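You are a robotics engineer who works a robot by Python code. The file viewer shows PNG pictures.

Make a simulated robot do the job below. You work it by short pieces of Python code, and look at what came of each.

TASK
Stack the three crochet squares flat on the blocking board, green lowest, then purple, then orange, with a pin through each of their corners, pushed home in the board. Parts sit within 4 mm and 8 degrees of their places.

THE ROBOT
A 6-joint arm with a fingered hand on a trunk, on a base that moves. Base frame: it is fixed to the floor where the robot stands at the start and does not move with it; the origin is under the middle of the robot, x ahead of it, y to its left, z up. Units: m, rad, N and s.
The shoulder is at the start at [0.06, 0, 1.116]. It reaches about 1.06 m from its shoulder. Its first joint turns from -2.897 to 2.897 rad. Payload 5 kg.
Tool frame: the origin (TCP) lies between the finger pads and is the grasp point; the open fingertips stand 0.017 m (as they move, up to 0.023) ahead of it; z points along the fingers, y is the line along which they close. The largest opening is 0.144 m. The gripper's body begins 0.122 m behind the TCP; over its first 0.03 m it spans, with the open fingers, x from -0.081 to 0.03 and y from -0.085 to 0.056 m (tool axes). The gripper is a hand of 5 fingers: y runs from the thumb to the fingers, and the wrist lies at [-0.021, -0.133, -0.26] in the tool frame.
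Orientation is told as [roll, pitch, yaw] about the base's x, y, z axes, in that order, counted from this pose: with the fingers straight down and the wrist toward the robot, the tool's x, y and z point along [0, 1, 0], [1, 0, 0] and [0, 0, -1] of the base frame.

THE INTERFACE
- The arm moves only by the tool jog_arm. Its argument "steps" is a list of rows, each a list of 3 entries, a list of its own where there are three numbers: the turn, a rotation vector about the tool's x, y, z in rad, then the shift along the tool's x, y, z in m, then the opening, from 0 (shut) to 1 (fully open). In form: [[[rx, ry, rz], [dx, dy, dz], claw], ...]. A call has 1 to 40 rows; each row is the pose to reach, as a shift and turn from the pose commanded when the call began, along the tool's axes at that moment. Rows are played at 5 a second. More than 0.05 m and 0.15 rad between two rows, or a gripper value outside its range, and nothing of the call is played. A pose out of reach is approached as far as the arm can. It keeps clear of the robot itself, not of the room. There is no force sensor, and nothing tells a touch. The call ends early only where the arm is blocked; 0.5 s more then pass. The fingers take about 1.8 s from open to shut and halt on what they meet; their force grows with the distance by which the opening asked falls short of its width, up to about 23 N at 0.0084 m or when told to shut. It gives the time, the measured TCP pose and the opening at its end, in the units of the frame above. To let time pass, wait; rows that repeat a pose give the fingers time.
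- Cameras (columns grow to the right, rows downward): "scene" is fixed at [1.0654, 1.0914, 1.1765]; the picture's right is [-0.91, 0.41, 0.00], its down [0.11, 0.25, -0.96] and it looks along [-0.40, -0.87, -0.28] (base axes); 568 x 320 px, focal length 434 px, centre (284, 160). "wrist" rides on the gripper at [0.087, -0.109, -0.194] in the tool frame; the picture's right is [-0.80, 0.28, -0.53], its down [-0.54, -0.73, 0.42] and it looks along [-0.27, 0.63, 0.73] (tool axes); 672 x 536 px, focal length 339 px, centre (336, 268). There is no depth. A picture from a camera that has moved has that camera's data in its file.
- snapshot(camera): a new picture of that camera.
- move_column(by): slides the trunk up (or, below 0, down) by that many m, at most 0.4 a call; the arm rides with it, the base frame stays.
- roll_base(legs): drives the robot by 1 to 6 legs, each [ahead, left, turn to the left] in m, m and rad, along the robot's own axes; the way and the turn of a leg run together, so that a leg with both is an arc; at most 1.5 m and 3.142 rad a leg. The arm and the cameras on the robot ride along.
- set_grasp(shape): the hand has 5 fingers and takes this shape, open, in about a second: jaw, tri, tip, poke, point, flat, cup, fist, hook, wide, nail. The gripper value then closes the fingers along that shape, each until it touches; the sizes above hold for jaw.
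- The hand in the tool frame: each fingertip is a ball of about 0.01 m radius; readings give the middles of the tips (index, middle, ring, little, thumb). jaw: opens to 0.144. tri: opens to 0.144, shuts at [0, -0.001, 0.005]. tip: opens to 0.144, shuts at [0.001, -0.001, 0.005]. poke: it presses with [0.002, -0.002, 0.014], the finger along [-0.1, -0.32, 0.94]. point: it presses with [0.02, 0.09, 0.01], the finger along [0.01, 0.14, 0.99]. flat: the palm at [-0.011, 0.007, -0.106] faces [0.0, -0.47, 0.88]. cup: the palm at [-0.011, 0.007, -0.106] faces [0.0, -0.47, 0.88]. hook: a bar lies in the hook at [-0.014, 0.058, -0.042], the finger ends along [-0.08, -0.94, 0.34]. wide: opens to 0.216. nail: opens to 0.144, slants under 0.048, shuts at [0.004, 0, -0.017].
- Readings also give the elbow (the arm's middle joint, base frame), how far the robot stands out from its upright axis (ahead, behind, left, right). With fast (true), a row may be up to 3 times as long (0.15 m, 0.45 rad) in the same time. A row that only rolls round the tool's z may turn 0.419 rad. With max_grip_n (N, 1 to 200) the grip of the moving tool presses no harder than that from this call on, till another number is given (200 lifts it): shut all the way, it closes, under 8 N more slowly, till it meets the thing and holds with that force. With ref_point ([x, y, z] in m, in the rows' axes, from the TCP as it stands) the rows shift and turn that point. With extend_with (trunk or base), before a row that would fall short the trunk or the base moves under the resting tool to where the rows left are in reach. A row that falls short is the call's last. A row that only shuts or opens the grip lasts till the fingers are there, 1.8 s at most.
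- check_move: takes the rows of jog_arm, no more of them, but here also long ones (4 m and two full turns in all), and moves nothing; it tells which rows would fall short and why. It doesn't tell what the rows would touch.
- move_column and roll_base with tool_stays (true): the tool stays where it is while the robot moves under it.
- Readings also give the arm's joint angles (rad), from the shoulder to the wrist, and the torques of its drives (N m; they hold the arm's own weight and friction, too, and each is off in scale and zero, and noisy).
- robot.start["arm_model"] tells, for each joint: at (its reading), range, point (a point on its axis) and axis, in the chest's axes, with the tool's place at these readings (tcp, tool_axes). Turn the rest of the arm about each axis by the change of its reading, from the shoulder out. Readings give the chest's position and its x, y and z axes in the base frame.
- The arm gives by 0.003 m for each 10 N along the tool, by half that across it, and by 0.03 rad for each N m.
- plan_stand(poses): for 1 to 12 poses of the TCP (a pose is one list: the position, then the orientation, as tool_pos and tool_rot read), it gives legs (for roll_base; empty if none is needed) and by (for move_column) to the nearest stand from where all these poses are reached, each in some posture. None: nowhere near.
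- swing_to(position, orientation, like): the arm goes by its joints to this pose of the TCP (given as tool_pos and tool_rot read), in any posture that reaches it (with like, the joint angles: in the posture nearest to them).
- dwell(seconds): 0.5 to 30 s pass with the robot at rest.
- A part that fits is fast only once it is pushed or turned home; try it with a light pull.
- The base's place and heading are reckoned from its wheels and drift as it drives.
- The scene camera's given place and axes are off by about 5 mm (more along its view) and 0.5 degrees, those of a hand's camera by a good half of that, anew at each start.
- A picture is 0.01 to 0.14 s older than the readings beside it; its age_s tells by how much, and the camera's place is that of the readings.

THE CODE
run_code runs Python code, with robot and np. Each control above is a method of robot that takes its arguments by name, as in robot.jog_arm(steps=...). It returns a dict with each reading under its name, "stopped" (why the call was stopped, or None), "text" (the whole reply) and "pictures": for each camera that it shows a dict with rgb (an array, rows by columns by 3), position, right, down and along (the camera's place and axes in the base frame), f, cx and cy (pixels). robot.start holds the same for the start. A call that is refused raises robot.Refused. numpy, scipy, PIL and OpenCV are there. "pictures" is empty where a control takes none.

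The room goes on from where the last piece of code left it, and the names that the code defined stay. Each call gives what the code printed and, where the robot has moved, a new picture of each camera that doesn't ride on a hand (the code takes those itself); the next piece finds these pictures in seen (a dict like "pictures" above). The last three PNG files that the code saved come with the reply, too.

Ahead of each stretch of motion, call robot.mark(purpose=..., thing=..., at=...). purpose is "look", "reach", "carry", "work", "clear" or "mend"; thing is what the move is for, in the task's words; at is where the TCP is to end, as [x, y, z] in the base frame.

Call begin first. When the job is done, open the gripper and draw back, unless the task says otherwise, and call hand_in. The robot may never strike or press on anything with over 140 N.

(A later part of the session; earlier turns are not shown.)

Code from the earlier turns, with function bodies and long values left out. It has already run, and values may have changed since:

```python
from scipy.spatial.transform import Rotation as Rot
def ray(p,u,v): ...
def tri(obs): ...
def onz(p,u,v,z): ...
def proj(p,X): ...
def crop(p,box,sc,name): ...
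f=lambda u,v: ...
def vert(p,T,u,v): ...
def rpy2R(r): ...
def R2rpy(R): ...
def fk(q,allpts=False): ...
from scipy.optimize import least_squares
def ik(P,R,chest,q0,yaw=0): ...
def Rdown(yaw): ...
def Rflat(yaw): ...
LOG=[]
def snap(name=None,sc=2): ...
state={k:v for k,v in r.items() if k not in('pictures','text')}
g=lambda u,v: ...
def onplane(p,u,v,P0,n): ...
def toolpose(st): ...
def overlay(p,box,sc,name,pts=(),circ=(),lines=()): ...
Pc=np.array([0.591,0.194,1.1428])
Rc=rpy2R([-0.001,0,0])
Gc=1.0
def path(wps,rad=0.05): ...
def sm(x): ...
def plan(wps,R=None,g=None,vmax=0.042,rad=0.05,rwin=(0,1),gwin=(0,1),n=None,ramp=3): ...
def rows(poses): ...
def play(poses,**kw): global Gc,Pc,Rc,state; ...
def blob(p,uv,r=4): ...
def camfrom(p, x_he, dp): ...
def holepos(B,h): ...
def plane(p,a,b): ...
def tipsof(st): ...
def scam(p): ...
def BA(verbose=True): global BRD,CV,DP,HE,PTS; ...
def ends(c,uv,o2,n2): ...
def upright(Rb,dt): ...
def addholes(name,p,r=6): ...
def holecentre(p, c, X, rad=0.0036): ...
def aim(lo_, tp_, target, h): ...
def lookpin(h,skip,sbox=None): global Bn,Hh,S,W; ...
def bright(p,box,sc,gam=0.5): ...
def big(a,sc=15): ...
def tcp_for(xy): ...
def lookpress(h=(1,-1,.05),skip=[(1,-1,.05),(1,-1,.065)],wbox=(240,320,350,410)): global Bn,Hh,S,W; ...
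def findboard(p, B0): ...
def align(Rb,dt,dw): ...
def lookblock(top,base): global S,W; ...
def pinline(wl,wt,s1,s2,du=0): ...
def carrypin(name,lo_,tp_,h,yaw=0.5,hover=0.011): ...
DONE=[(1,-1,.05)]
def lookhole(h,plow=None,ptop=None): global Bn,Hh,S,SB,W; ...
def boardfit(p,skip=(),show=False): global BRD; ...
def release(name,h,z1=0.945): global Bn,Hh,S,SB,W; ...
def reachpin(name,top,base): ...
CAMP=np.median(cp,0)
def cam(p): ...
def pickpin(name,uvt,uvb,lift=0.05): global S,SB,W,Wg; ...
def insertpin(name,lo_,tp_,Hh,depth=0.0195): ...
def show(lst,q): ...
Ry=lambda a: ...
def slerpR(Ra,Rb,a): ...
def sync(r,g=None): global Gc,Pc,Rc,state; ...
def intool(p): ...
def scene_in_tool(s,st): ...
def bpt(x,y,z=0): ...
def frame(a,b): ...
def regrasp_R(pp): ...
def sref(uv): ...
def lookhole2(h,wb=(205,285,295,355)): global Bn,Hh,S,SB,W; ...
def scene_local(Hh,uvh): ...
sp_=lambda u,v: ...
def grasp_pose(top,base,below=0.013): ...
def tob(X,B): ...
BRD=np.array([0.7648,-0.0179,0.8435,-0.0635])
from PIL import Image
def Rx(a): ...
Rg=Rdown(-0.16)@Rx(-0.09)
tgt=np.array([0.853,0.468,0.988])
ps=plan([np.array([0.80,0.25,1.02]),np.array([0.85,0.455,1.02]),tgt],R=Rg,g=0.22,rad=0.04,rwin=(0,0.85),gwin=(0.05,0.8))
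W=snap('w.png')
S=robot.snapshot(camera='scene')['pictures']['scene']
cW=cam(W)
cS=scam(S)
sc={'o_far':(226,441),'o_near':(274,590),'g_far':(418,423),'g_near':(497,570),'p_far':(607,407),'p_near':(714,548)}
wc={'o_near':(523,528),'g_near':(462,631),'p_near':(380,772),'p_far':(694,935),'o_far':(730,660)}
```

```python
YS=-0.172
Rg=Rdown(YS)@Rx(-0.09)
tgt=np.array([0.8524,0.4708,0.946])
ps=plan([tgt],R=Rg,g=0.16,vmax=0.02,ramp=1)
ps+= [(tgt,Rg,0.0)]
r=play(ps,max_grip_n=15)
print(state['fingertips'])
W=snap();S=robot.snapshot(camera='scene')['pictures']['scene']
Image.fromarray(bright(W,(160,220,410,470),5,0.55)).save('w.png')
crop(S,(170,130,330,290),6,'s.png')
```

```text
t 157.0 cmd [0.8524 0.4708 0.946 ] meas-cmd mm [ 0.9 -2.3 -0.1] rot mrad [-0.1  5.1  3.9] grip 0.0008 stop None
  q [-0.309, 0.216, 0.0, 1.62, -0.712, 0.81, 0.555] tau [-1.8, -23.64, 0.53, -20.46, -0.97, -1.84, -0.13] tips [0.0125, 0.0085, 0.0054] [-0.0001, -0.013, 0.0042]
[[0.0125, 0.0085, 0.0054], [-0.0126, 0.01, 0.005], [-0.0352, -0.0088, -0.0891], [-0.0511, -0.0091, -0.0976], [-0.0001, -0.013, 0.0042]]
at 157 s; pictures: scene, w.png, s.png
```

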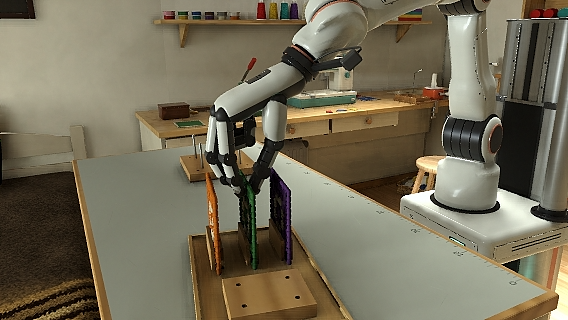

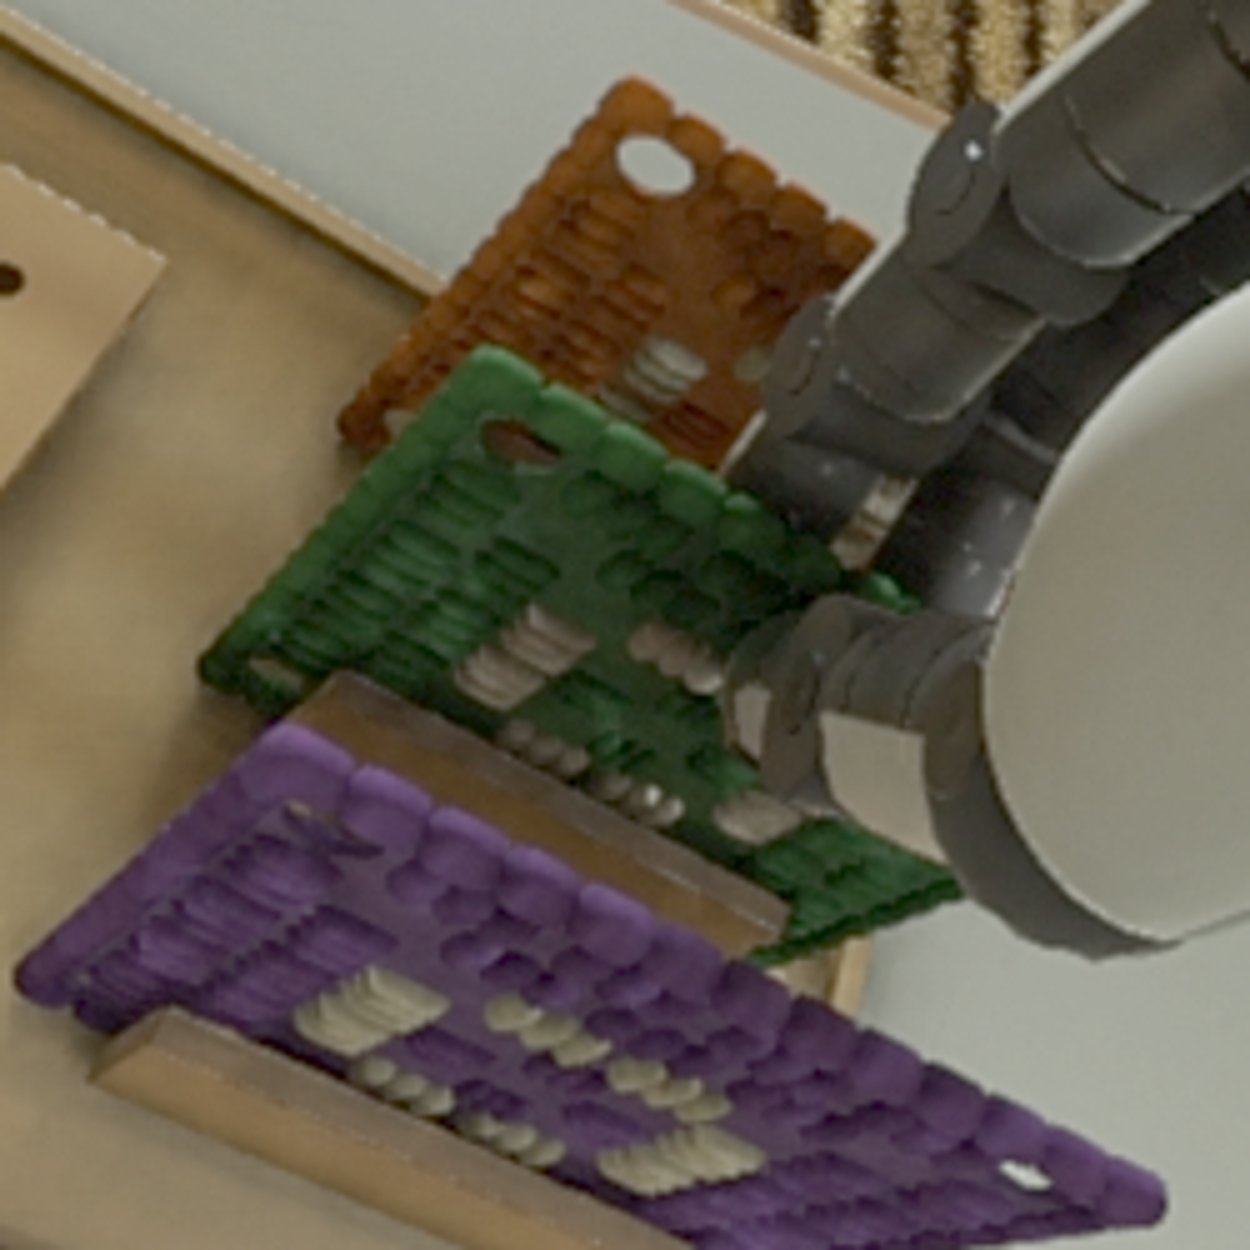

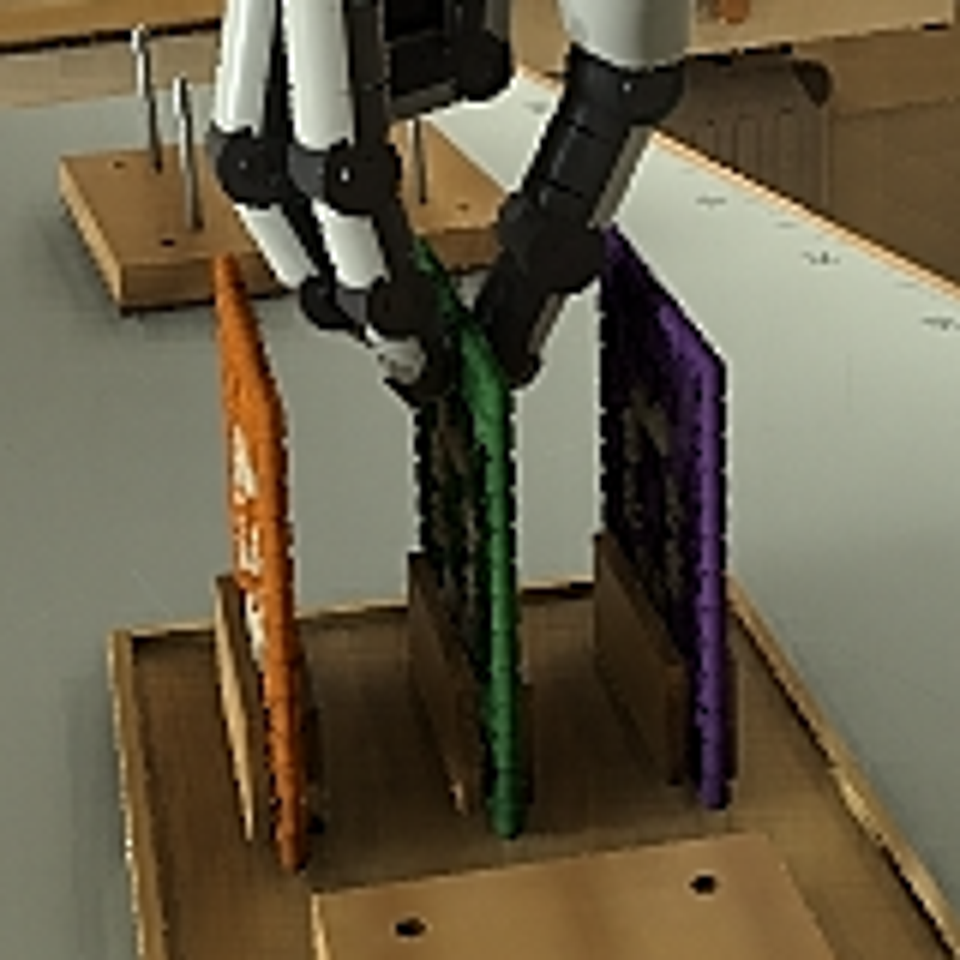

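```python
ch=np.array(state['chest position'])
Rf=Rflat(np.pi/2+BRD[3])@Rx(-0.09)
dT=Rx(0.09)@np.array([0,0,1.]);print(dT)
def sqcorners(P,R): return [P+R@(np.array([sx*0.0635,0,0])+dT*d) for sx in(-1,1) for d in(-0.007,0.12)]
def carryplan(hover):
    s=np.array([-np.sin(-YS),-np.cos(YS),0])
    p1=Pc+[0,0,0.075];p2=p1+s*0.16+[0,0,0.02]
    p3=np.array([hover[0]+0.01,hover[1]+0.09,1.02]);p4=hover+[0,0.0,0.045]
    return plan([p1,p2,p3,p4,hover],R=Rf,g=0.0,rad=0.04,rwin=(0.33,0.93),vmax=0.04)
hover=bpt(0.004,0.054,0.936-0.8435)
ps=carryplan(hover);print(len(ps),robot.check_move(steps=rows(ps))['text'])
q=np.array(state['joint angles'])
for P,R,g in ps:
    q,e=ik(P,R,ch,q);C=np.array(sqcorners(P,R));i=C[:,2].argmin()
    print(P.round(3),q.round(2),round(e,4),'low',C[i].round(3),'ymax',C[:,1].max().round(3),'ymin',C[:,1].min().round(3),'cam',(P+R@CAMP).round(2))
```

```text
[ 0.     -0.0899  0.996 ]
36 every row is in reach
fingertips at the last pose, as now bent (base frame): [[0.761, 0.032, 0.927], [0.787, 0.031, 0.926], [0.814, 0.121, 0.953], [0.832, 0.128, 0.954], [0.774, 0.031, 0.949]]
[0.852 0.471 0.95 ] [-0.32  0.21  0.    1.62 -0.72  0.82  0.56] 0.0 low [0.842 0.408 0.83 ] ymax 0.533 ymin 0.408 cam [0.74 0.58 1.13]
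[0.852 0.471 0.959] [-0.32  0.21  0.    1.6  -0.72  0.84  0.54] 0.0 low [0.842 0.408 0.839] ymax 0.533 ymin 0.408 cam [0.74 0.58 1.14]
[0.852 0.471 0.971] [-0.32  0.2   0.    1.58 -0.71  0.87  0.51] 0.0 low [0.842 0.408 0.851] ymax 0.533 ymin 0.408 cam [0.74 0.58 1.15]
[0.852 0.47  0.988] [-0.32  0.2   0.    1.54 -0.7   0.91  0.47] 0.0 low [0.841 0.408 0.868] ymax 0.533 ymin 0.408 cam [0.74 0.58 1.17]
[0.852 0.466 1.004] [-0.31  0.19  0.    1.51 -0.69  0.95  0.43] 0.0 low [0.841 0.404 0.884] ymax 0.529 ymin 0.404 cam [0.74 0.57 1.19]
[0.85  0.456 1.017] [-0.29  0.18  0.    1.5  -0.68  0.97  0.39] 0.0 low [0.839 0.394 0.897] ymax 0.519 ymin 0.394 cam [0.74 0.56 1.2 ]
[0.847 0.442 1.024] [-0.26  0.16  0.    1.5  -0.65  0.97  0.35] 0.0 low [0.836 0.379 0.904] ymax 0.504 ymin 0.379 cam [0.74 0.55 1.21]
[0.845 0.425 1.027] [-0.23  0.14  0.    1.52 -0.62  0.96  0.31] 0.0 low [0.834 0.363 0.907] ymax 0.488 ymin 0.363 cam [0.73 0.53 1.21]
[0.842 0.409 1.029] [-0.2   0.12  0.    1.54 -0.6   0.95  0.28] 0.0 low [0.831 0.347 0.909] ymax 0.472 ymin 0.347 cam [0.73 0.52 1.21]
[0.839 0.393 1.031] [-0.17  0.1   0.    1.55 -0.57  0.94  0.24] 0.0 low [0.828 0.33  0.911] ymax 0.455 ymin 0.33 cam [0.73 0.5  1.21]
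[0.836 0.376 1.033] [-0.14  0.09  0.    1.57 -0.54  0.93  0.19] 0.0 low [0.825 0.314 0.913] ymax 0.439 ymin 0.314 cam [0.73 0.48 1.22]
[0.833 0.36  1.035] [-0.11  0.07  0.    1.58 -0.51  0.92  0.15] 0.0 low [0.822 0.298 0.915] ymax 0.423 ymin 0.298 cam [0.72 0.47 1.22]
[0.83  0.344 1.037] [-0.07  0.08  0.    1.56 -0.48  0.95  0.06] 0.0 low [0.837 0.404 0.916] ymax 0.407 ymin 0.279 cam [0.72 0.45 1.22]
[0.827 0.327 1.038] [-0.04  0.1   0.    1.52 -0.46  1.02 -0.07] 0.0 low [0.826 0.384 0.915] ymax 0.391 ymin 0.258 cam [0.72 0.44 1.22]
[0.824 0.311 1.039] [-0.02  0.13  0.    1.46 -0.46  1.09 -0.21] 0.0 low [0.813 0.362 0.913] ymax 0.375 ymin 0.236 cam [0.72 0.42 1.22]
[0.821 0.295 1.038] [ 0.    0.17  0.    1.4  -0.47  1.18 -0.34] 0.0 low [0.799 0.338 0.912] ymax 0.359 ymin 0.213 cam [0.73 0.41 1.22]
[0.817 0.279 1.037] [ 0.02  0.21  0.    1.34 -0.5   1.27 -0.48] 0.0 low [0.785 0.314 0.91 ] ymax 0.342 ymin 0.19 cam [0.73 0.4  1.22]
[0.813 0.262 1.035] [ 0.03  0.26  0.    1.27 -0.55  1.37 -0.62] 0.0 low [0.77  0.287 0.909] ymax 0.325 ymin 0.167 cam [0.73 0.39 1.22]
[0.81  0.246 1.033] [ 0.03  0.31  0.    1.2  -0.6   1.47 -0.77] 0.0 low [0.755 0.26  0.91 ] ymax 0.307 ymin 0.143 cam [0.73 0.38 1.22]
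[0.806 0.23  1.032] [ 0.04  0.36  0.    1.14 -0.67  1.57 -0.91] 0.0 low [0.74  0.231 0.913] ymax 0.289 ymin 0.12 cam [0.73 0.37 1.21]
[0.802 0.214 1.03 ] [ 0.03  0.4   0.    1.08 -0.75  1.66 -1.05] 0.0 low [0.727 0.202 0.917] ymax 0.27 ymin 0.098 cam [0.73 0.36 1.21]
[0.799 0.198 1.028] [ 0.03  0.45  0.    1.04 -0.83  1.74 -1.19] 0.0 low [0.716 0.172 0.923] ymax 0.25 ymin 0.076 cam [0.73 0.35 1.2 ]
[0.795 0.182 1.026] [ 0.03  0.48  0.    1.01 -0.91  1.8  -1.32] 0.0 low [0.706 0.142 0.931] ymax 0.23 ymin 0.056 cam [0.73 0.34 1.2 ]
[0.791 0.165 1.024] [ 0.02  0.51  0.    1.   -0.99  1.85 -1.44] 0.0 low [0.699 0.113 0.94 ] ymax 0.209 ymin 0.036 cam [0.73 0.33 1.19]
[0.788 0.149 1.022] [ 0.02  0.52  0.    1.01 -1.06  1.87 -1.55] 0.0 low [0.693 0.084 0.95 ] ymax 0.188 ymin 0.018 cam [0.72 0.32 1.18]
[0.785 0.133 1.019] [ 0.01  0.53  0.    1.04 -1.13  1.87 -1.63] 0.0 low [0.69  0.056 0.958] ymax 0.167 ymin 0.001 cam [0.72 0.3  1.17]
[0.782 0.117 1.015] [ 0.01  0.53  0.    1.09 -1.18  1.86 -1.7 ] 0.0 low [0.689 0.03  0.966] ymax 0.147 ymin -0.015 cam [0.72 0.29 1.16]
[0.78  0.102 1.009] [ 0.01  0.52  0.    1.14 -1.22  1.83 -1.76] 0.0 low [0.69  0.006 0.972] ymax 0.126 ymin -0.03 cam [0.71 0.28 1.15]
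[0.778 0.086 1.003] [ 0.02  0.52  0.    1.2  -1.26  1.79 -1.79] 0.0 low [ 0.693 -0.016  0.977] ymax 0.107 ymin -0.044 cam [0.71 0.27 1.14]
[0.776 0.071 0.996] [ 0.03  0.51  0.    1.25 -1.3   1.75 -1.82] 0.0 low [ 0.696 -0.037  0.98 ] ymax 0.088 ymin -0.057 cam [0.71 0.26 1.13]
[0.775 0.057 0.988] [ 0.03  0.51  0.    1.31 -1.33  1.71 -1.83] 0.0 low [ 0.699 -0.055  0.98 ] ymax 0.071 ymin -0.069 cam [0.7  0.24 1.12]
[0.773 0.045 0.976] [ 0.04  0.51  0.    1.36 -1.35  1.66 -1.83] 0.0 low [ 0.702 -0.07   0.975] ymax 0.057 ymin -0.079 cam [0.7  0.23 1.1 ]
[0.773 0.038 0.961] [ 0.05  0.52  0.    1.39 -1.35  1.62 -1.8 ] 0.0 low [ 0.702 -0.077  0.961] ymax 0.049 ymin -0.085 cam [0.7  0.23 1.09]
[0.772 0.036 0.949] [ 0.06  0.53  0.    1.4  -1.34  1.6  -1.77] 0.0 low [ 0.701 -0.08   0.949] ymax 0.047 ymin -0.088 cam [0.7  0.22 1.07]
[0.772 0.036 0.94 ] [ 0.06  0.53  0.    1.42 -1.34  1.58 -1.75] 0.0 low [ 0.701 -0.08   0.94 ] ymax 0.047 ymin -0.088 cam [0.7  0.22 1.07]
[0.772 0.036 0.936] [ 0.06  0.54  0.    1.42 -1.34  1.57 -1.74] 0.0 low [ 0.701 -0.08   0.936] ymax 0.047 ymin -0.088 cam [0.7  0.22 1.06]
at 157 s; pictures: scene
```

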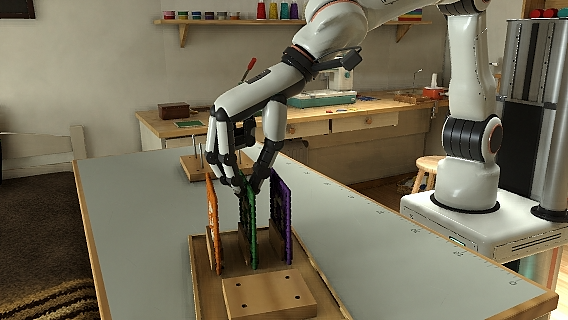

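```python
hover=bpt(0.004,0.054,0.940-0.8435)
ps=carryplan(hover)
robot.mark(purpose='carry',thing='green square',at=[float(hover[0]),float(hover[1]),0.90])
r=play(ps)
print(state['fingertips'])
W=snap();S=robot.snapshot(camera='scene')['pictures']['scene']
Image.fromarray(bright(W,(0,0,672,536),2,0.7)).save('w.png')
crop(S,(160,80,320,200),8,'s.png')
```

```text
t 164.7 cmd [0.7722 0.0357 0.94  ] meas-cmd mm [ 1.9 -0.3  1.4] rot mrad [-2.   3.7 -4.1] grip 0.0008 stop None
  q [0.058, 0.538, 0.0, 1.407, -1.342, 1.59, -1.754] tau [-1.62, -29.06, 0.62, -18.39, -2.31, -0.47, -0.28] tips [0.0125, 0.0085, 0.0054] [-0.0001, -0.013, 0.0042]
[[0.0125, 0.0085, 0.0054], [-0.0126, 0.01, 0.005], [-0.0352, -0.0064, -0.0939], [-0.0521, -0.0083, -0.1004], [-0.0001, -0.013, 0.0042]]
at 165 s; pictures: scene, w.png, s.png
```

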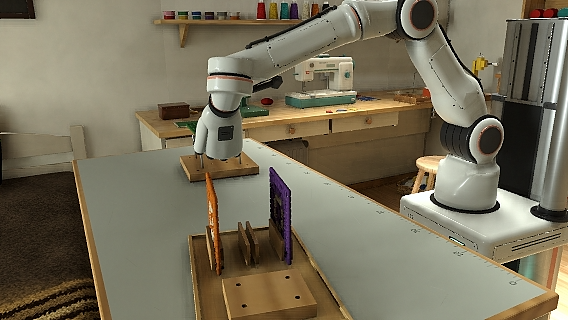

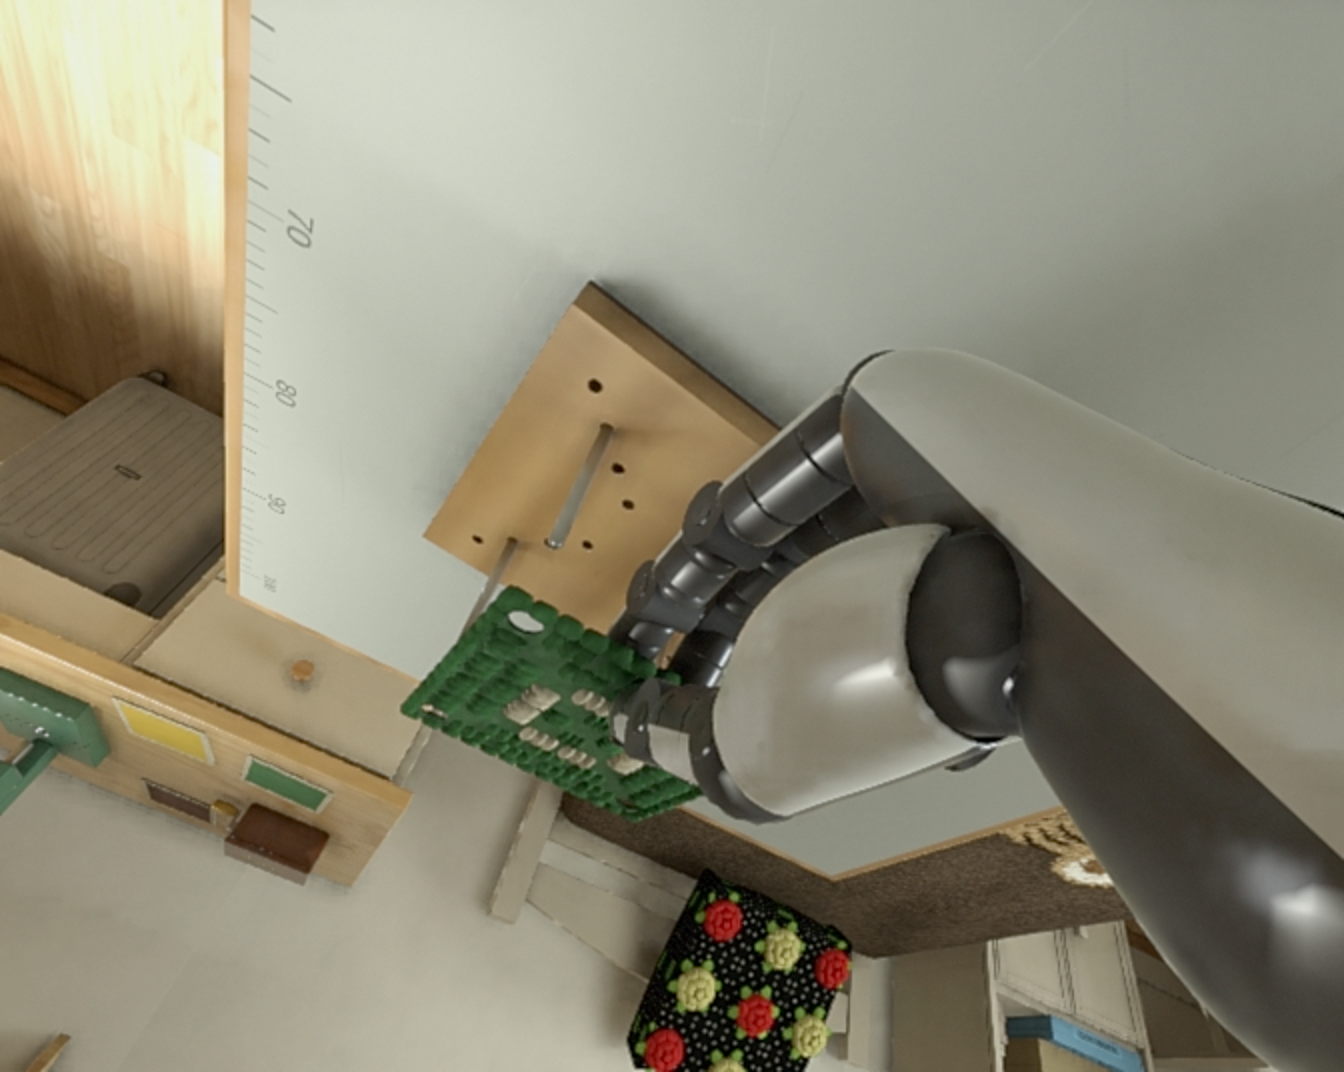

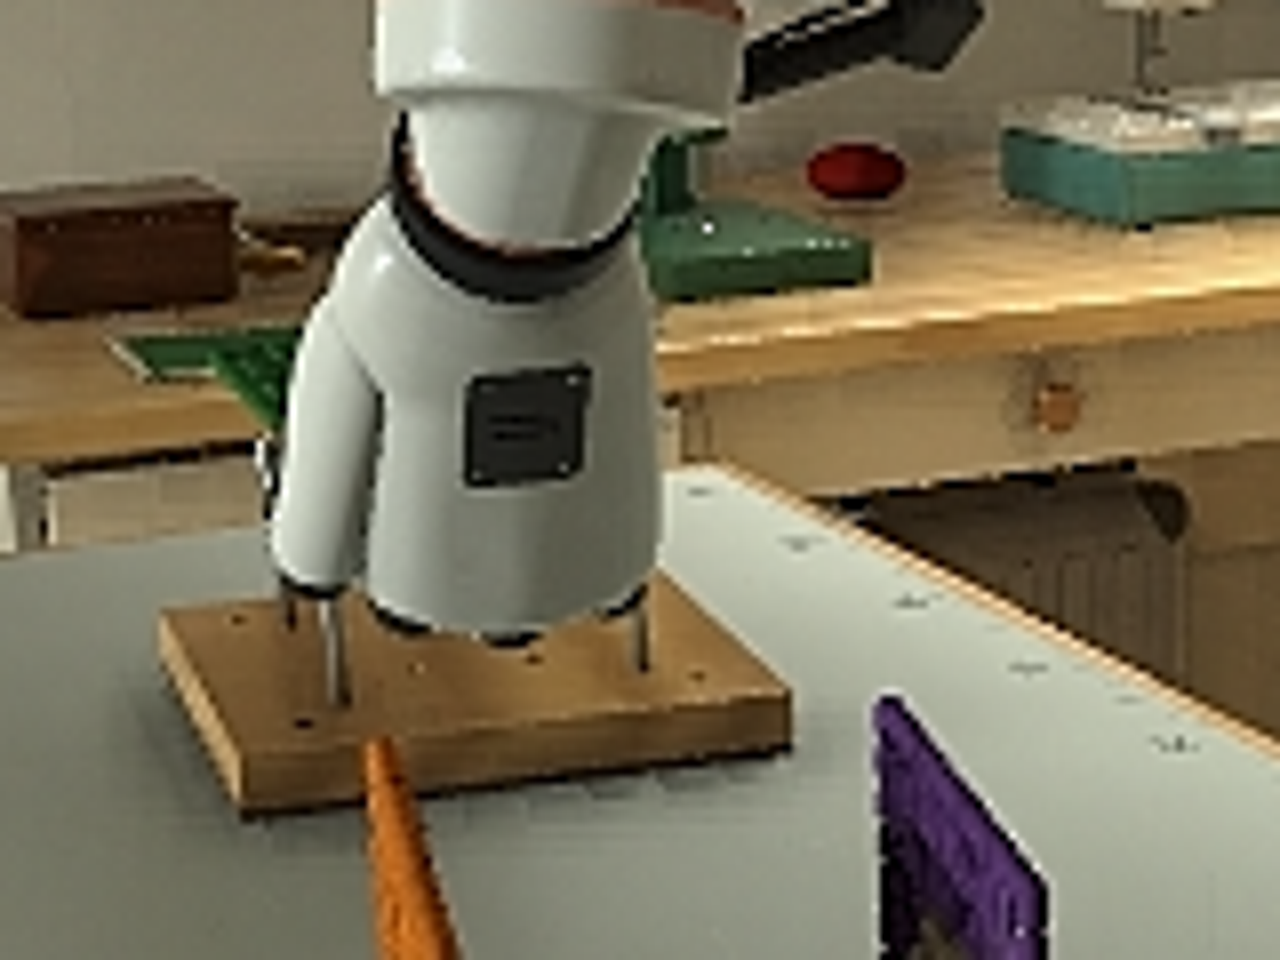

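```python
Image.fromarray(bright(W,(190,255,360,425),8,0.6)).save('w.png')
B,obs=boardfit(W,skip=DONE);print(B,BRD,len(obs))
cW=cam(W)
PT={(-1,1):(-47,47.1),(1,1):(52.9,48),(-1,-1):(-46.8,-53.2),(1,-1):(53.5,-54)}
for k,v in PT.items(): print(k,proj(cW,bpt(v[0]/1e3,v[1]/1e3,0.065)),proj(cW,bpt(k[0]*.05,k[1]*.05,0)))
P,R=toolpose(state)
for sx in(-1,1):
    for d in (0.007,0.107): print(sx,d,proj(cW,P+R@(np.array([sx*0.05+0.001,-0.001,0])+dT*d)))
```

```text
boardfit n 5 r 0.00305 rms px 0.05 [ 0.7643 -0.0188  0.8435 -0.0694]
[ 0.7643 -0.0188  0.8435 -0.0694] [ 0.7648 -0.0179  0.8435 -0.0635] 5
(-1, 1) [278.7182 270.6014] [304.0981 214.4438]
(1, 1) [383.784  336.9153] [392.4873 277.0285]
(-1, -1) [231.3772 322.7883] [257.4667 270.9045]
(1, -1) [318.5851 372.6044] [333.5077 318.5558]
-1 0.007 [378.1771 376.4948]
-1 0.107 [309.8818 405.3888]
1 0.007 [262.8157 307.8672]
1 0.107 [214.8026 355.2756]
at 165 s; pictures: w.png
```

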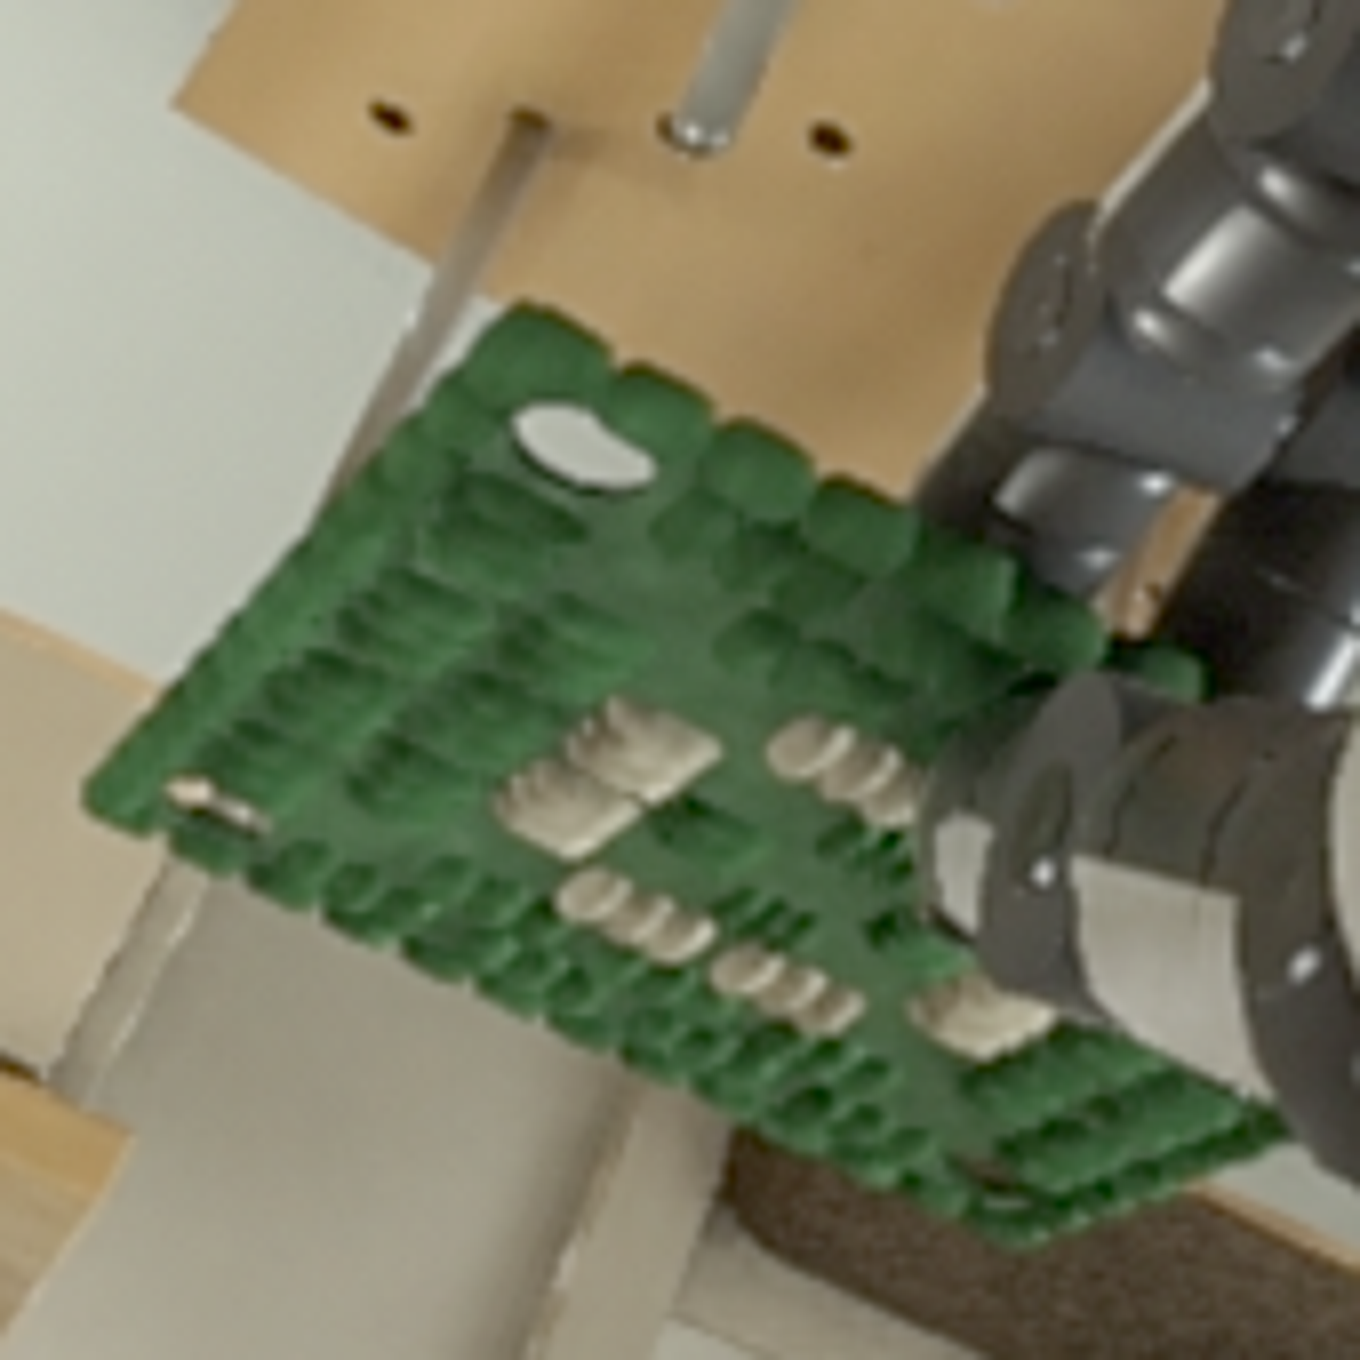

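```python
from scipy.ndimage import map_coordinates,gaussian_filter
def score(rgb,col):
    a=rgb.astype(float)+6;s=a.sum(2);r,g,b=a[...,0],a[...,1],a[...,2]
    if col=='g': return (g-(r+b)/2)/s
    if col=='p': return ((r+b)/2-g)/s
    if col=='o': return (r-(g+b)/2*1.0)/s
def sqpose(x):
    # square axes in tool: e1 (tool x), e2 (along fingers), n ; x=[cx,cy,cz,rx,ry,rz]
    Rm=Rot.from_rotvec(x[3:6]).as_matrix();return np.array(x[:3]),Rm[:,0],Rm[:,2],Rm[:,1]
def sqpt(x,a,b,h=0):
    c,e1,e2,n=sqpose(x);return c+a*e1+b*e2+h*n
def edgeobs(p,c,x,col,H=0.060,rr=0.003,ranges=None,win=5):
    sc_=score(p['rgb'],col);lum=p['rgb'].astype(float);out=[]
    cen=proj(c,sqpt(x,0,0))
    for name,(f,rg) in ranges.items():
        for t in np.arange(rg[0],rg[1],0.002):
            X=sqpt(x,*f(t,H));X2=sqpt(x,*f(t+0.002,H));u=proj(c,X);tt=proj(c,X2)-u;tt/=np.linalg.norm(tt);nn=np.array([-tt[1],tt[0]])
            if nn@(u-cen)<0: nn=-nn
            e=rr*c['f']/np.linalg.norm(X-c['position'])
            s=np.arange(e-win,e+win,0.1);uu=u[0]+s*nn[0]-0.5;vv=u[1]+s*nn[1]-0.5
            v=map_coordinates(sc_,[vv,uu],order=1);I=np.array([map_coordinates(lum[...,k],[vv,uu],order=3) for k in range(3)]).T
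            if v[:10].mean()-v[-10:].mean()<0.04: continue
            thr=(v[:10].mean()+v[-10:].mean())/2;i=np.where(v>thr)[0].max()
            a=I[max(0,i-15)];b=I[min(len(s)-1,i+22)];dd=b-a
            al=(I-a)@dd/(dd@dd);lo_,hi_=max(0,i-15),min(len(s)-1,i+22)
            j=lo_+np.argmin(abs(al[lo_:hi_]-0.5))
            out.append((name,u+s[j]*nn))
    return out
ED={'near':(lambda t,H:(t,-H),(0.015,0.056)),'left':(lambda t,H:(H,t),(-0.055,0.056)),'far':(lambda t,H:(t,H),(-0.055,0.056)),'right':(lambda t,H:(-H,t),(0.0,0.056))}
def sqfit(p,col,x0,holes=(),ED=ED,H=0.060,rr=0.003,freeH=False,pinch=None):
    c=intool(p);x=np.array(x0,float)
    tp=np.array(p['state']['fingertips']);pc=((tp[0]+tp[1])/2+tp[4])/2+[0,0.00095,0] if pinch is None else pinch
    for win in (7,5,4):
        ob=edgeobs(p,c,x,col,H,rr,ED,win)
        def f(z):
            x=z[:6];H_=z[6];res=[]
            for name,uv in ob:
                o,d=ray(c,*uv);A=sqpt(x,*ED[name][0](0,H_));e=sqpt(x,*ED[name][0](1,H_))-A;m=np.cross(d,e);m/=np.linalg.norm(m)
                if m@(A-sqpt(x,0,0))<0:m=-m
                res.append((m@(o-A)-rr)*1e3/0.5)
            for (a,b),uv in holes: res+=list((proj(c,sqpt(x,a*.05,b*.05))-uv)/1.0)
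            cc,e1,e2,n=sqpose(x);res.append((pc-cc)@n*1e3/0.1);res.append((H_-H)*1e3/(3 if freeH else 0.02))
            return np.array(res)
        r=least_squares(f,np.r_[x,H],loss='soft_l1',x_scale=[1e-3]*3+[1e-2]*3+[1e-3]);x=r.x[:6];H=r.x[6] if freeH else H
    print('sqfit n',len(ob),'rms',np.sqrt((r.fun**2).mean()).round(2),'x',x.round(4),'H',r.x[6].round(4))
    return x,ob
def sqshow(p,x,box,sc,name,ob=(),H=0.06):
    c=intool(p);q=dict(c);q['rgb']=(255*(p['rgb']/255.)**0.6).astype(np.uint8)
    L=[[sqpt(x,a*H,b*H) for a,b in((1,1),(1,-1),(-1,-1),(-1,1),(1,1))]]
    for a in(-1,1):
        for b in(-1,1): L.append([sqpt(x,a*.05+.006*np.cos(h),b*.05+.006*np.sin(h)) for h in np.linspace(0,6.283,30)])
    pts=[(lambda o,d:o+d*0.3)(*ray(c,*uv)) for n_,uv in ob]
    overlay(q,box,sc,name,pts=pts,lines=L)
x0=np.r_[np.array([0.,-0.002,0])+dT*0.057,0.09,0,0]
hs=[((1,-1),(263.1,310.6)),((1,1),(217.1,355.9)),((-1,1),(315,403.1))]
xg,ob=sqfit(W,'g',x0,hs,freeH=True)
xg2,ob=sqfit(W,'g',xg,(),freeH=True)
xg3,ob=sqfit(W,'g',xg,hs)
sqshow(W,xg,(190,255,360,425),8,'w.png',ob)
P,R=toolpose(state)
for x in (xg,xg2,xg3):
    print([(tob(P+R@sqpt(x,a*.05,b*.05),B)*1e3).round(1) for a in(1,-1) for b in(-1,1)])
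cS=scam(S);overlay(cS,(170,105,230,165),16,'s.png',lines=[[P+R@sqpt(xg,a*.06,b*.06) for a,b in((1,1),(1,-1),(-1,-1),(-1,1),(1,1))]])
```

```text
sqfit n 160 rms 0.81 x [ 0.     -0.0045  0.0567  0.0691 -0.0075 -0.0345] H 0.0591
sqfit n 160 rms 0.8 x [ 0.     -0.0045  0.0567  0.0691 -0.0077 -0.0338] H 0.0591
sqfit n 160 rms 0.92 x [-0.0008 -0.0042  0.0575  0.0642 -0.0057 -0.0409] H 0.06
[array([-44.3,  47.3, 100.3]), array([-43.3, -52.7,  98.4]), array([55.6, 48.4, 96.5]), array([ 56.6, -51.6,  94.6])]
[array([-44.4,  47.3, 100.2]), array([-43.3, -52.7,  98.4]), array([55.5, 48.4, 96.6]), array([ 56.6, -51.6,  94.7])]
[array([-43.5,  46.6, 100.4]), array([-42.6, -53.4,  98. ]), array([56.4, 47.5, 96. ]), array([ 57.3, -52.4,  93.6])]
at 165 s; pictures: w.png, s.png
```

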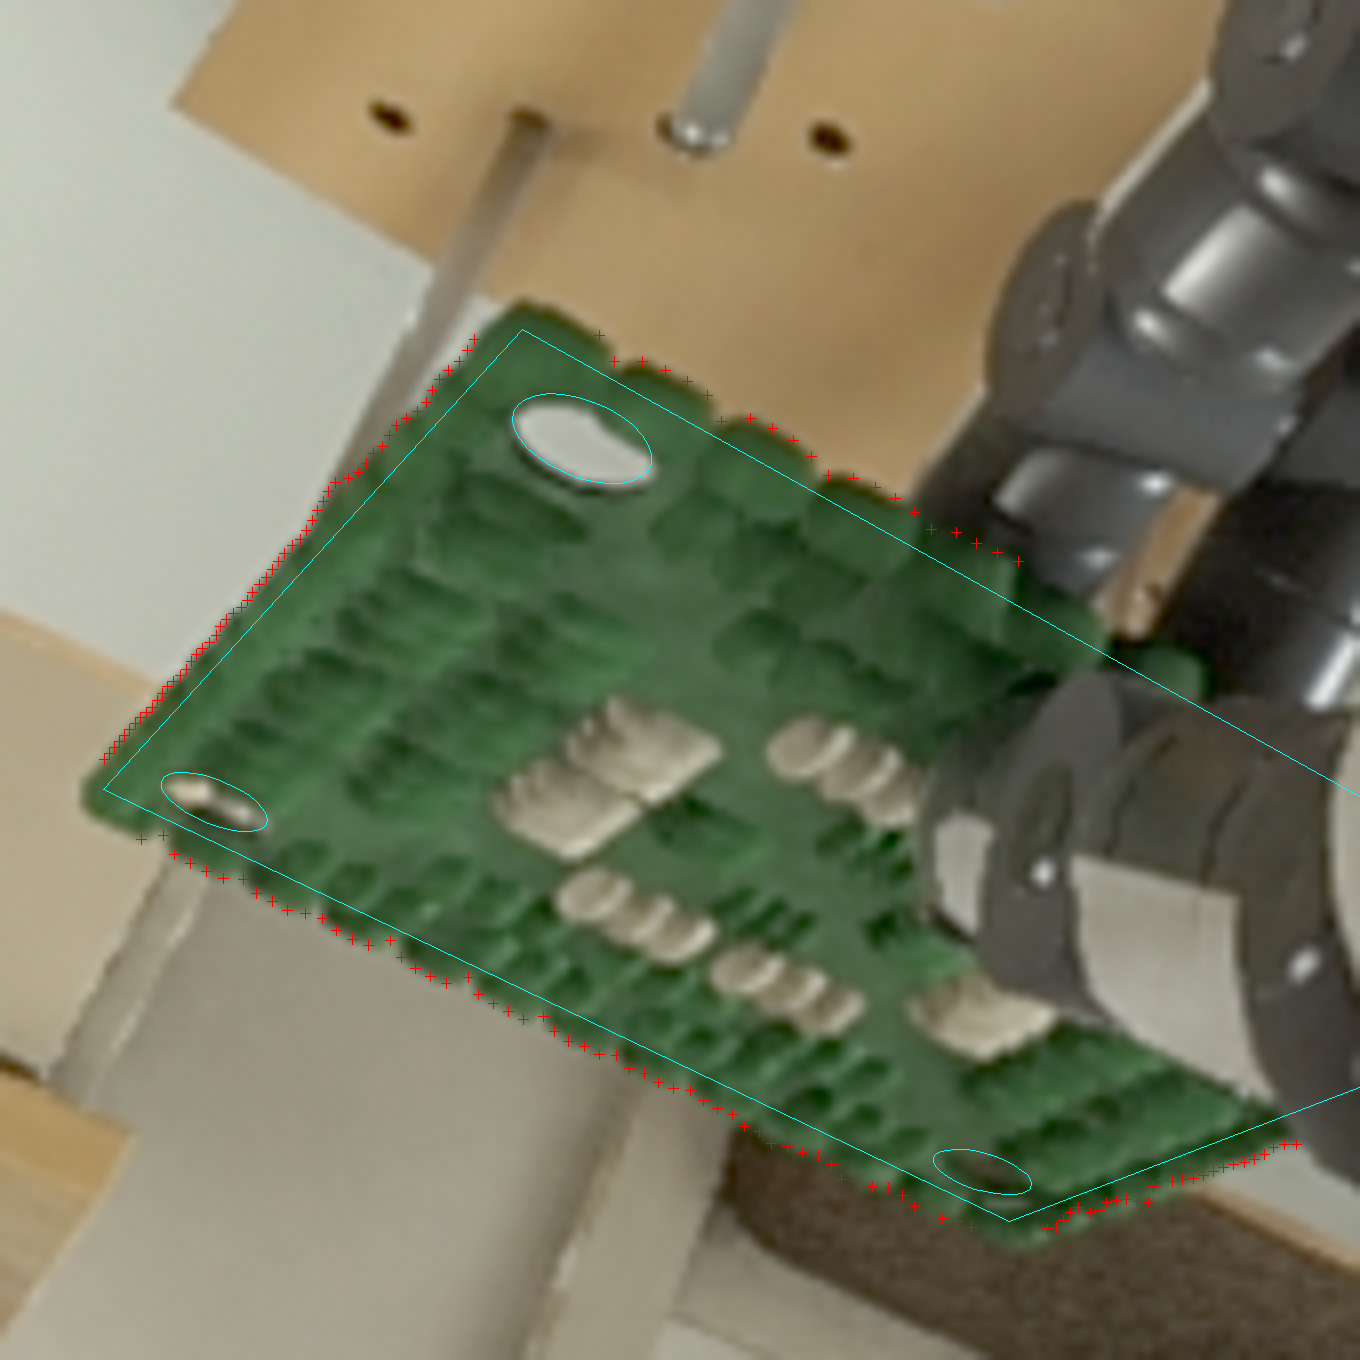

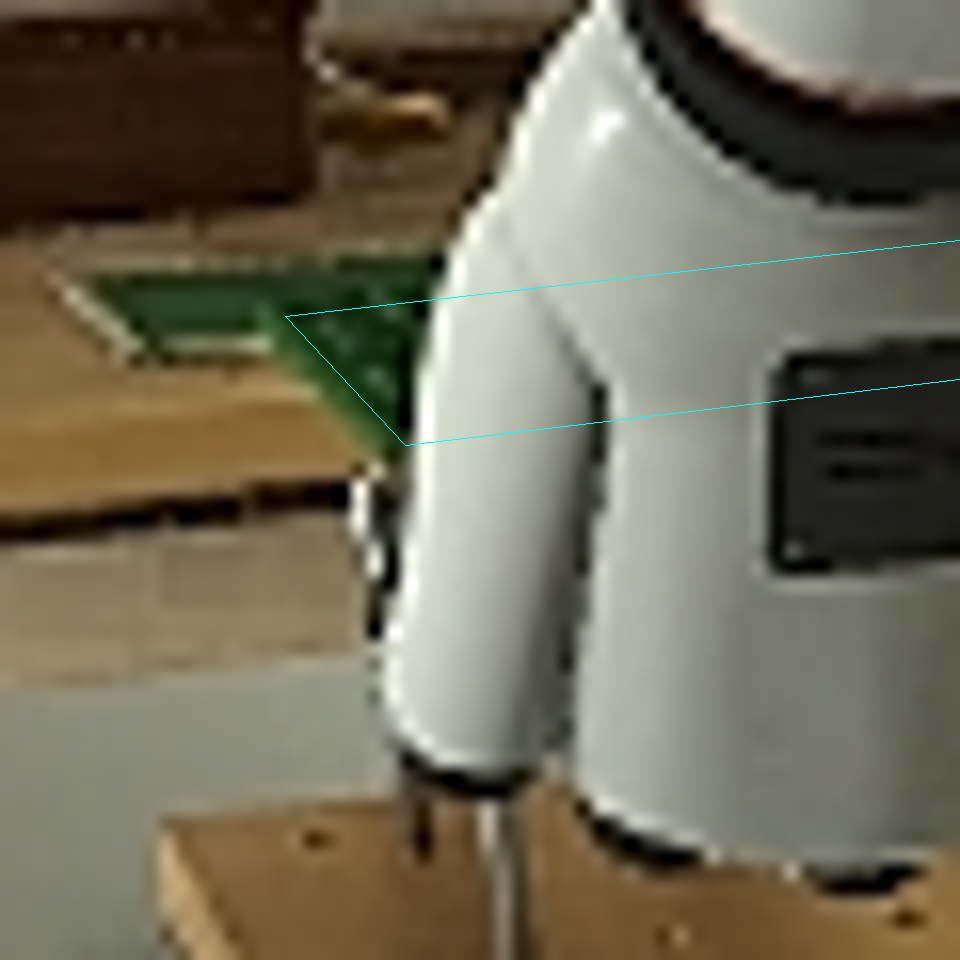

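```python
Pg,Rg_=toolpose(LOG[-2]['state'])
for n_,(u,v),xt in [('iPIP',(352,178),0.013),('iDIP',(400,305),0.0125),('itip',(420,365),0.0125),('mPIP',(247,163),-0.013),('mDIP',(333,298),-0.013)]:
    X=onplane(cS,170+u/6,130+v/6,Pg+Rg_[:,0]*xt,Rg_[:,0]);print(n_,(Rg_.T@(X-Pg)).round(4))
P,R=toolpose(state)
for zt in(-0.04,-0.09):
    X=onplane(cS,223.75,160.6,P+R[:,2]*zt,R[:,2]);print((R.T@(X-P)).round(4),tob(X,B))
def sqtarget(x,B,cx,cy,h,yaw=0,tilt=(0,0)):
    # tool pose (measured sense) that puts the held square's middle at board (cx,cy,h)
    Rb=Rot.from_euler('z',B[3]+yaw).as_matrix()@Rot.from_rotvec([tilt[0],tilt[1],0]).as_matrix()
    Rs=Rb@np.array([[-1,0,0],[0,0,-1],[0,-1,0]]).T
    Rt=Rs@Rot.from_rotvec(x[3:6]).as_matrix().T
    C=B[:3]+Rot.from_euler('z',B[3]).apply([cx,cy,h]);return C-Rt@x[:3],Rt
def tocmd(Pt,Rt):
    P,R=toolpose(state);return Pc+(Pt-P),Rt@R.T@Rc
Pt,Rt=sqtarget(xg,B,0.003,-0.003,0.074);print(Pt,Rt,tocmd(Pt,Rt),Rot.from_matrix(Rt@R.T).as_rotvec())
```

```text
iPIP [ 0.013   0.0309 -0.0436]
iDIP [ 0.0125  0.0167 -0.0093]
itip [0.0125 0.0106 0.0073]
mPIP [-0.013   0.0548 -0.0402]
mDIP [-0.013   0.0306 -0.0029]
[-0.      0.0724 -0.04  ] [0.0057 0.1009 0.0293]
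[-0.0104  0.0623 -0.09  ] [0.0161 0.1499 0.0437]
[0.7715 0.0347 0.9169] [[-0.9964  0.0394 -0.0754]
 [ 0.0779  0.0663 -0.9948]
 [-0.0342 -0.997  -0.0691]] (array([0.7696, 0.0351, 0.9155]), array([[-0.9966,  0.0428, -0.0709],
       [ 0.0737,  0.0683, -0.9949],
       [-0.0377, -0.9967, -0.0712]])) [-0.0212 -0.0364 -0.0107]
at 165 s; pictures: none, as the robot has not moved
```

```python
Pt,Rt=sqtarget(xg,B,0.003,-0.003,0.074)
Pn,Rn=tocmd(Pt,Rt)
r=play(plan([Pn],R=Rn,vmax=0.012,ramp=1))
W=snap();B,obs=boardfit(W,skip=DONE)
xg,ob=sqfit(W,'g',xg,(),H=0.0591)
P,R=toolpose(state);print([(tob(P+R@sqpt(xg,a*.05,b*.05),B)*1e3).round(1) for a in(1,-1) for b in(-1,1)])
def bpB(B,x,y,z): return B[:3]+Rot.from_euler('z',B[3]).apply([x,y,z])
def pinview(W,B,PT,x,box,sc,name,h=0.0675):
    c=cam(W);q=dict(c);q['rgb']=(255*(W['rgb']/255.)**0.6).astype(np.uint8);P,R=toolpose(W['state']);L=[]
    for k,v in PT.items():
        L.append([bpB(B,v[0]/1e3+.003*np.cos(t),v[1]/1e3+.003*np.sin(t),h) for t in np.linspace(0,6.283,30)])
    pts=[P+R@sqpt(x,a*.05,b*.05) for a in(1,-1) for b in(-1,1)]
    overlay(q,box,sc,name,pts=pts,lines=L)
pinview(W,B,PT,xg,(190,230,360,425),7,'w.png')
S=robot.snapshot(camera='scene')['pictures']['scene'];crop(S,(170,110,270,190),12,'s.png')
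```

```text
t 165.9 cmd [0.7696 0.0351 0.9155] meas-cmd mm [ 2.9 -0.7  1.2] rot mrad [-5.2  4.8  7.8] grip 0.0008 stop None
  q [0.054, 0.545, 0.0, 1.47, -1.354, 1.517, -1.632] tau [-1.59, -28.89, 0.41, -17.74, -2.23, -0.38, -0.31] tips [0.0125, 0.0085, 0.0054] [-0.0001, -0.013, 0.0042]
boardfit n 5 r 0.00303 rms px 0.08 [ 0.7652 -0.0183  0.8442 -0.064 ]
sqfit n 160 rms 0.8 x [ 0.     -0.0046  0.0566  0.0694 -0.01   -0.0319] H 0.0591
[array([-46.7,  45.9,  73. ]), array([-45.8, -54.1,  73.4]), array([53.3, 46.8, 73.2]), array([ 54.2, -53.2,  73.6])]
at 166 s; pictures: scene, w.png, s.png
```

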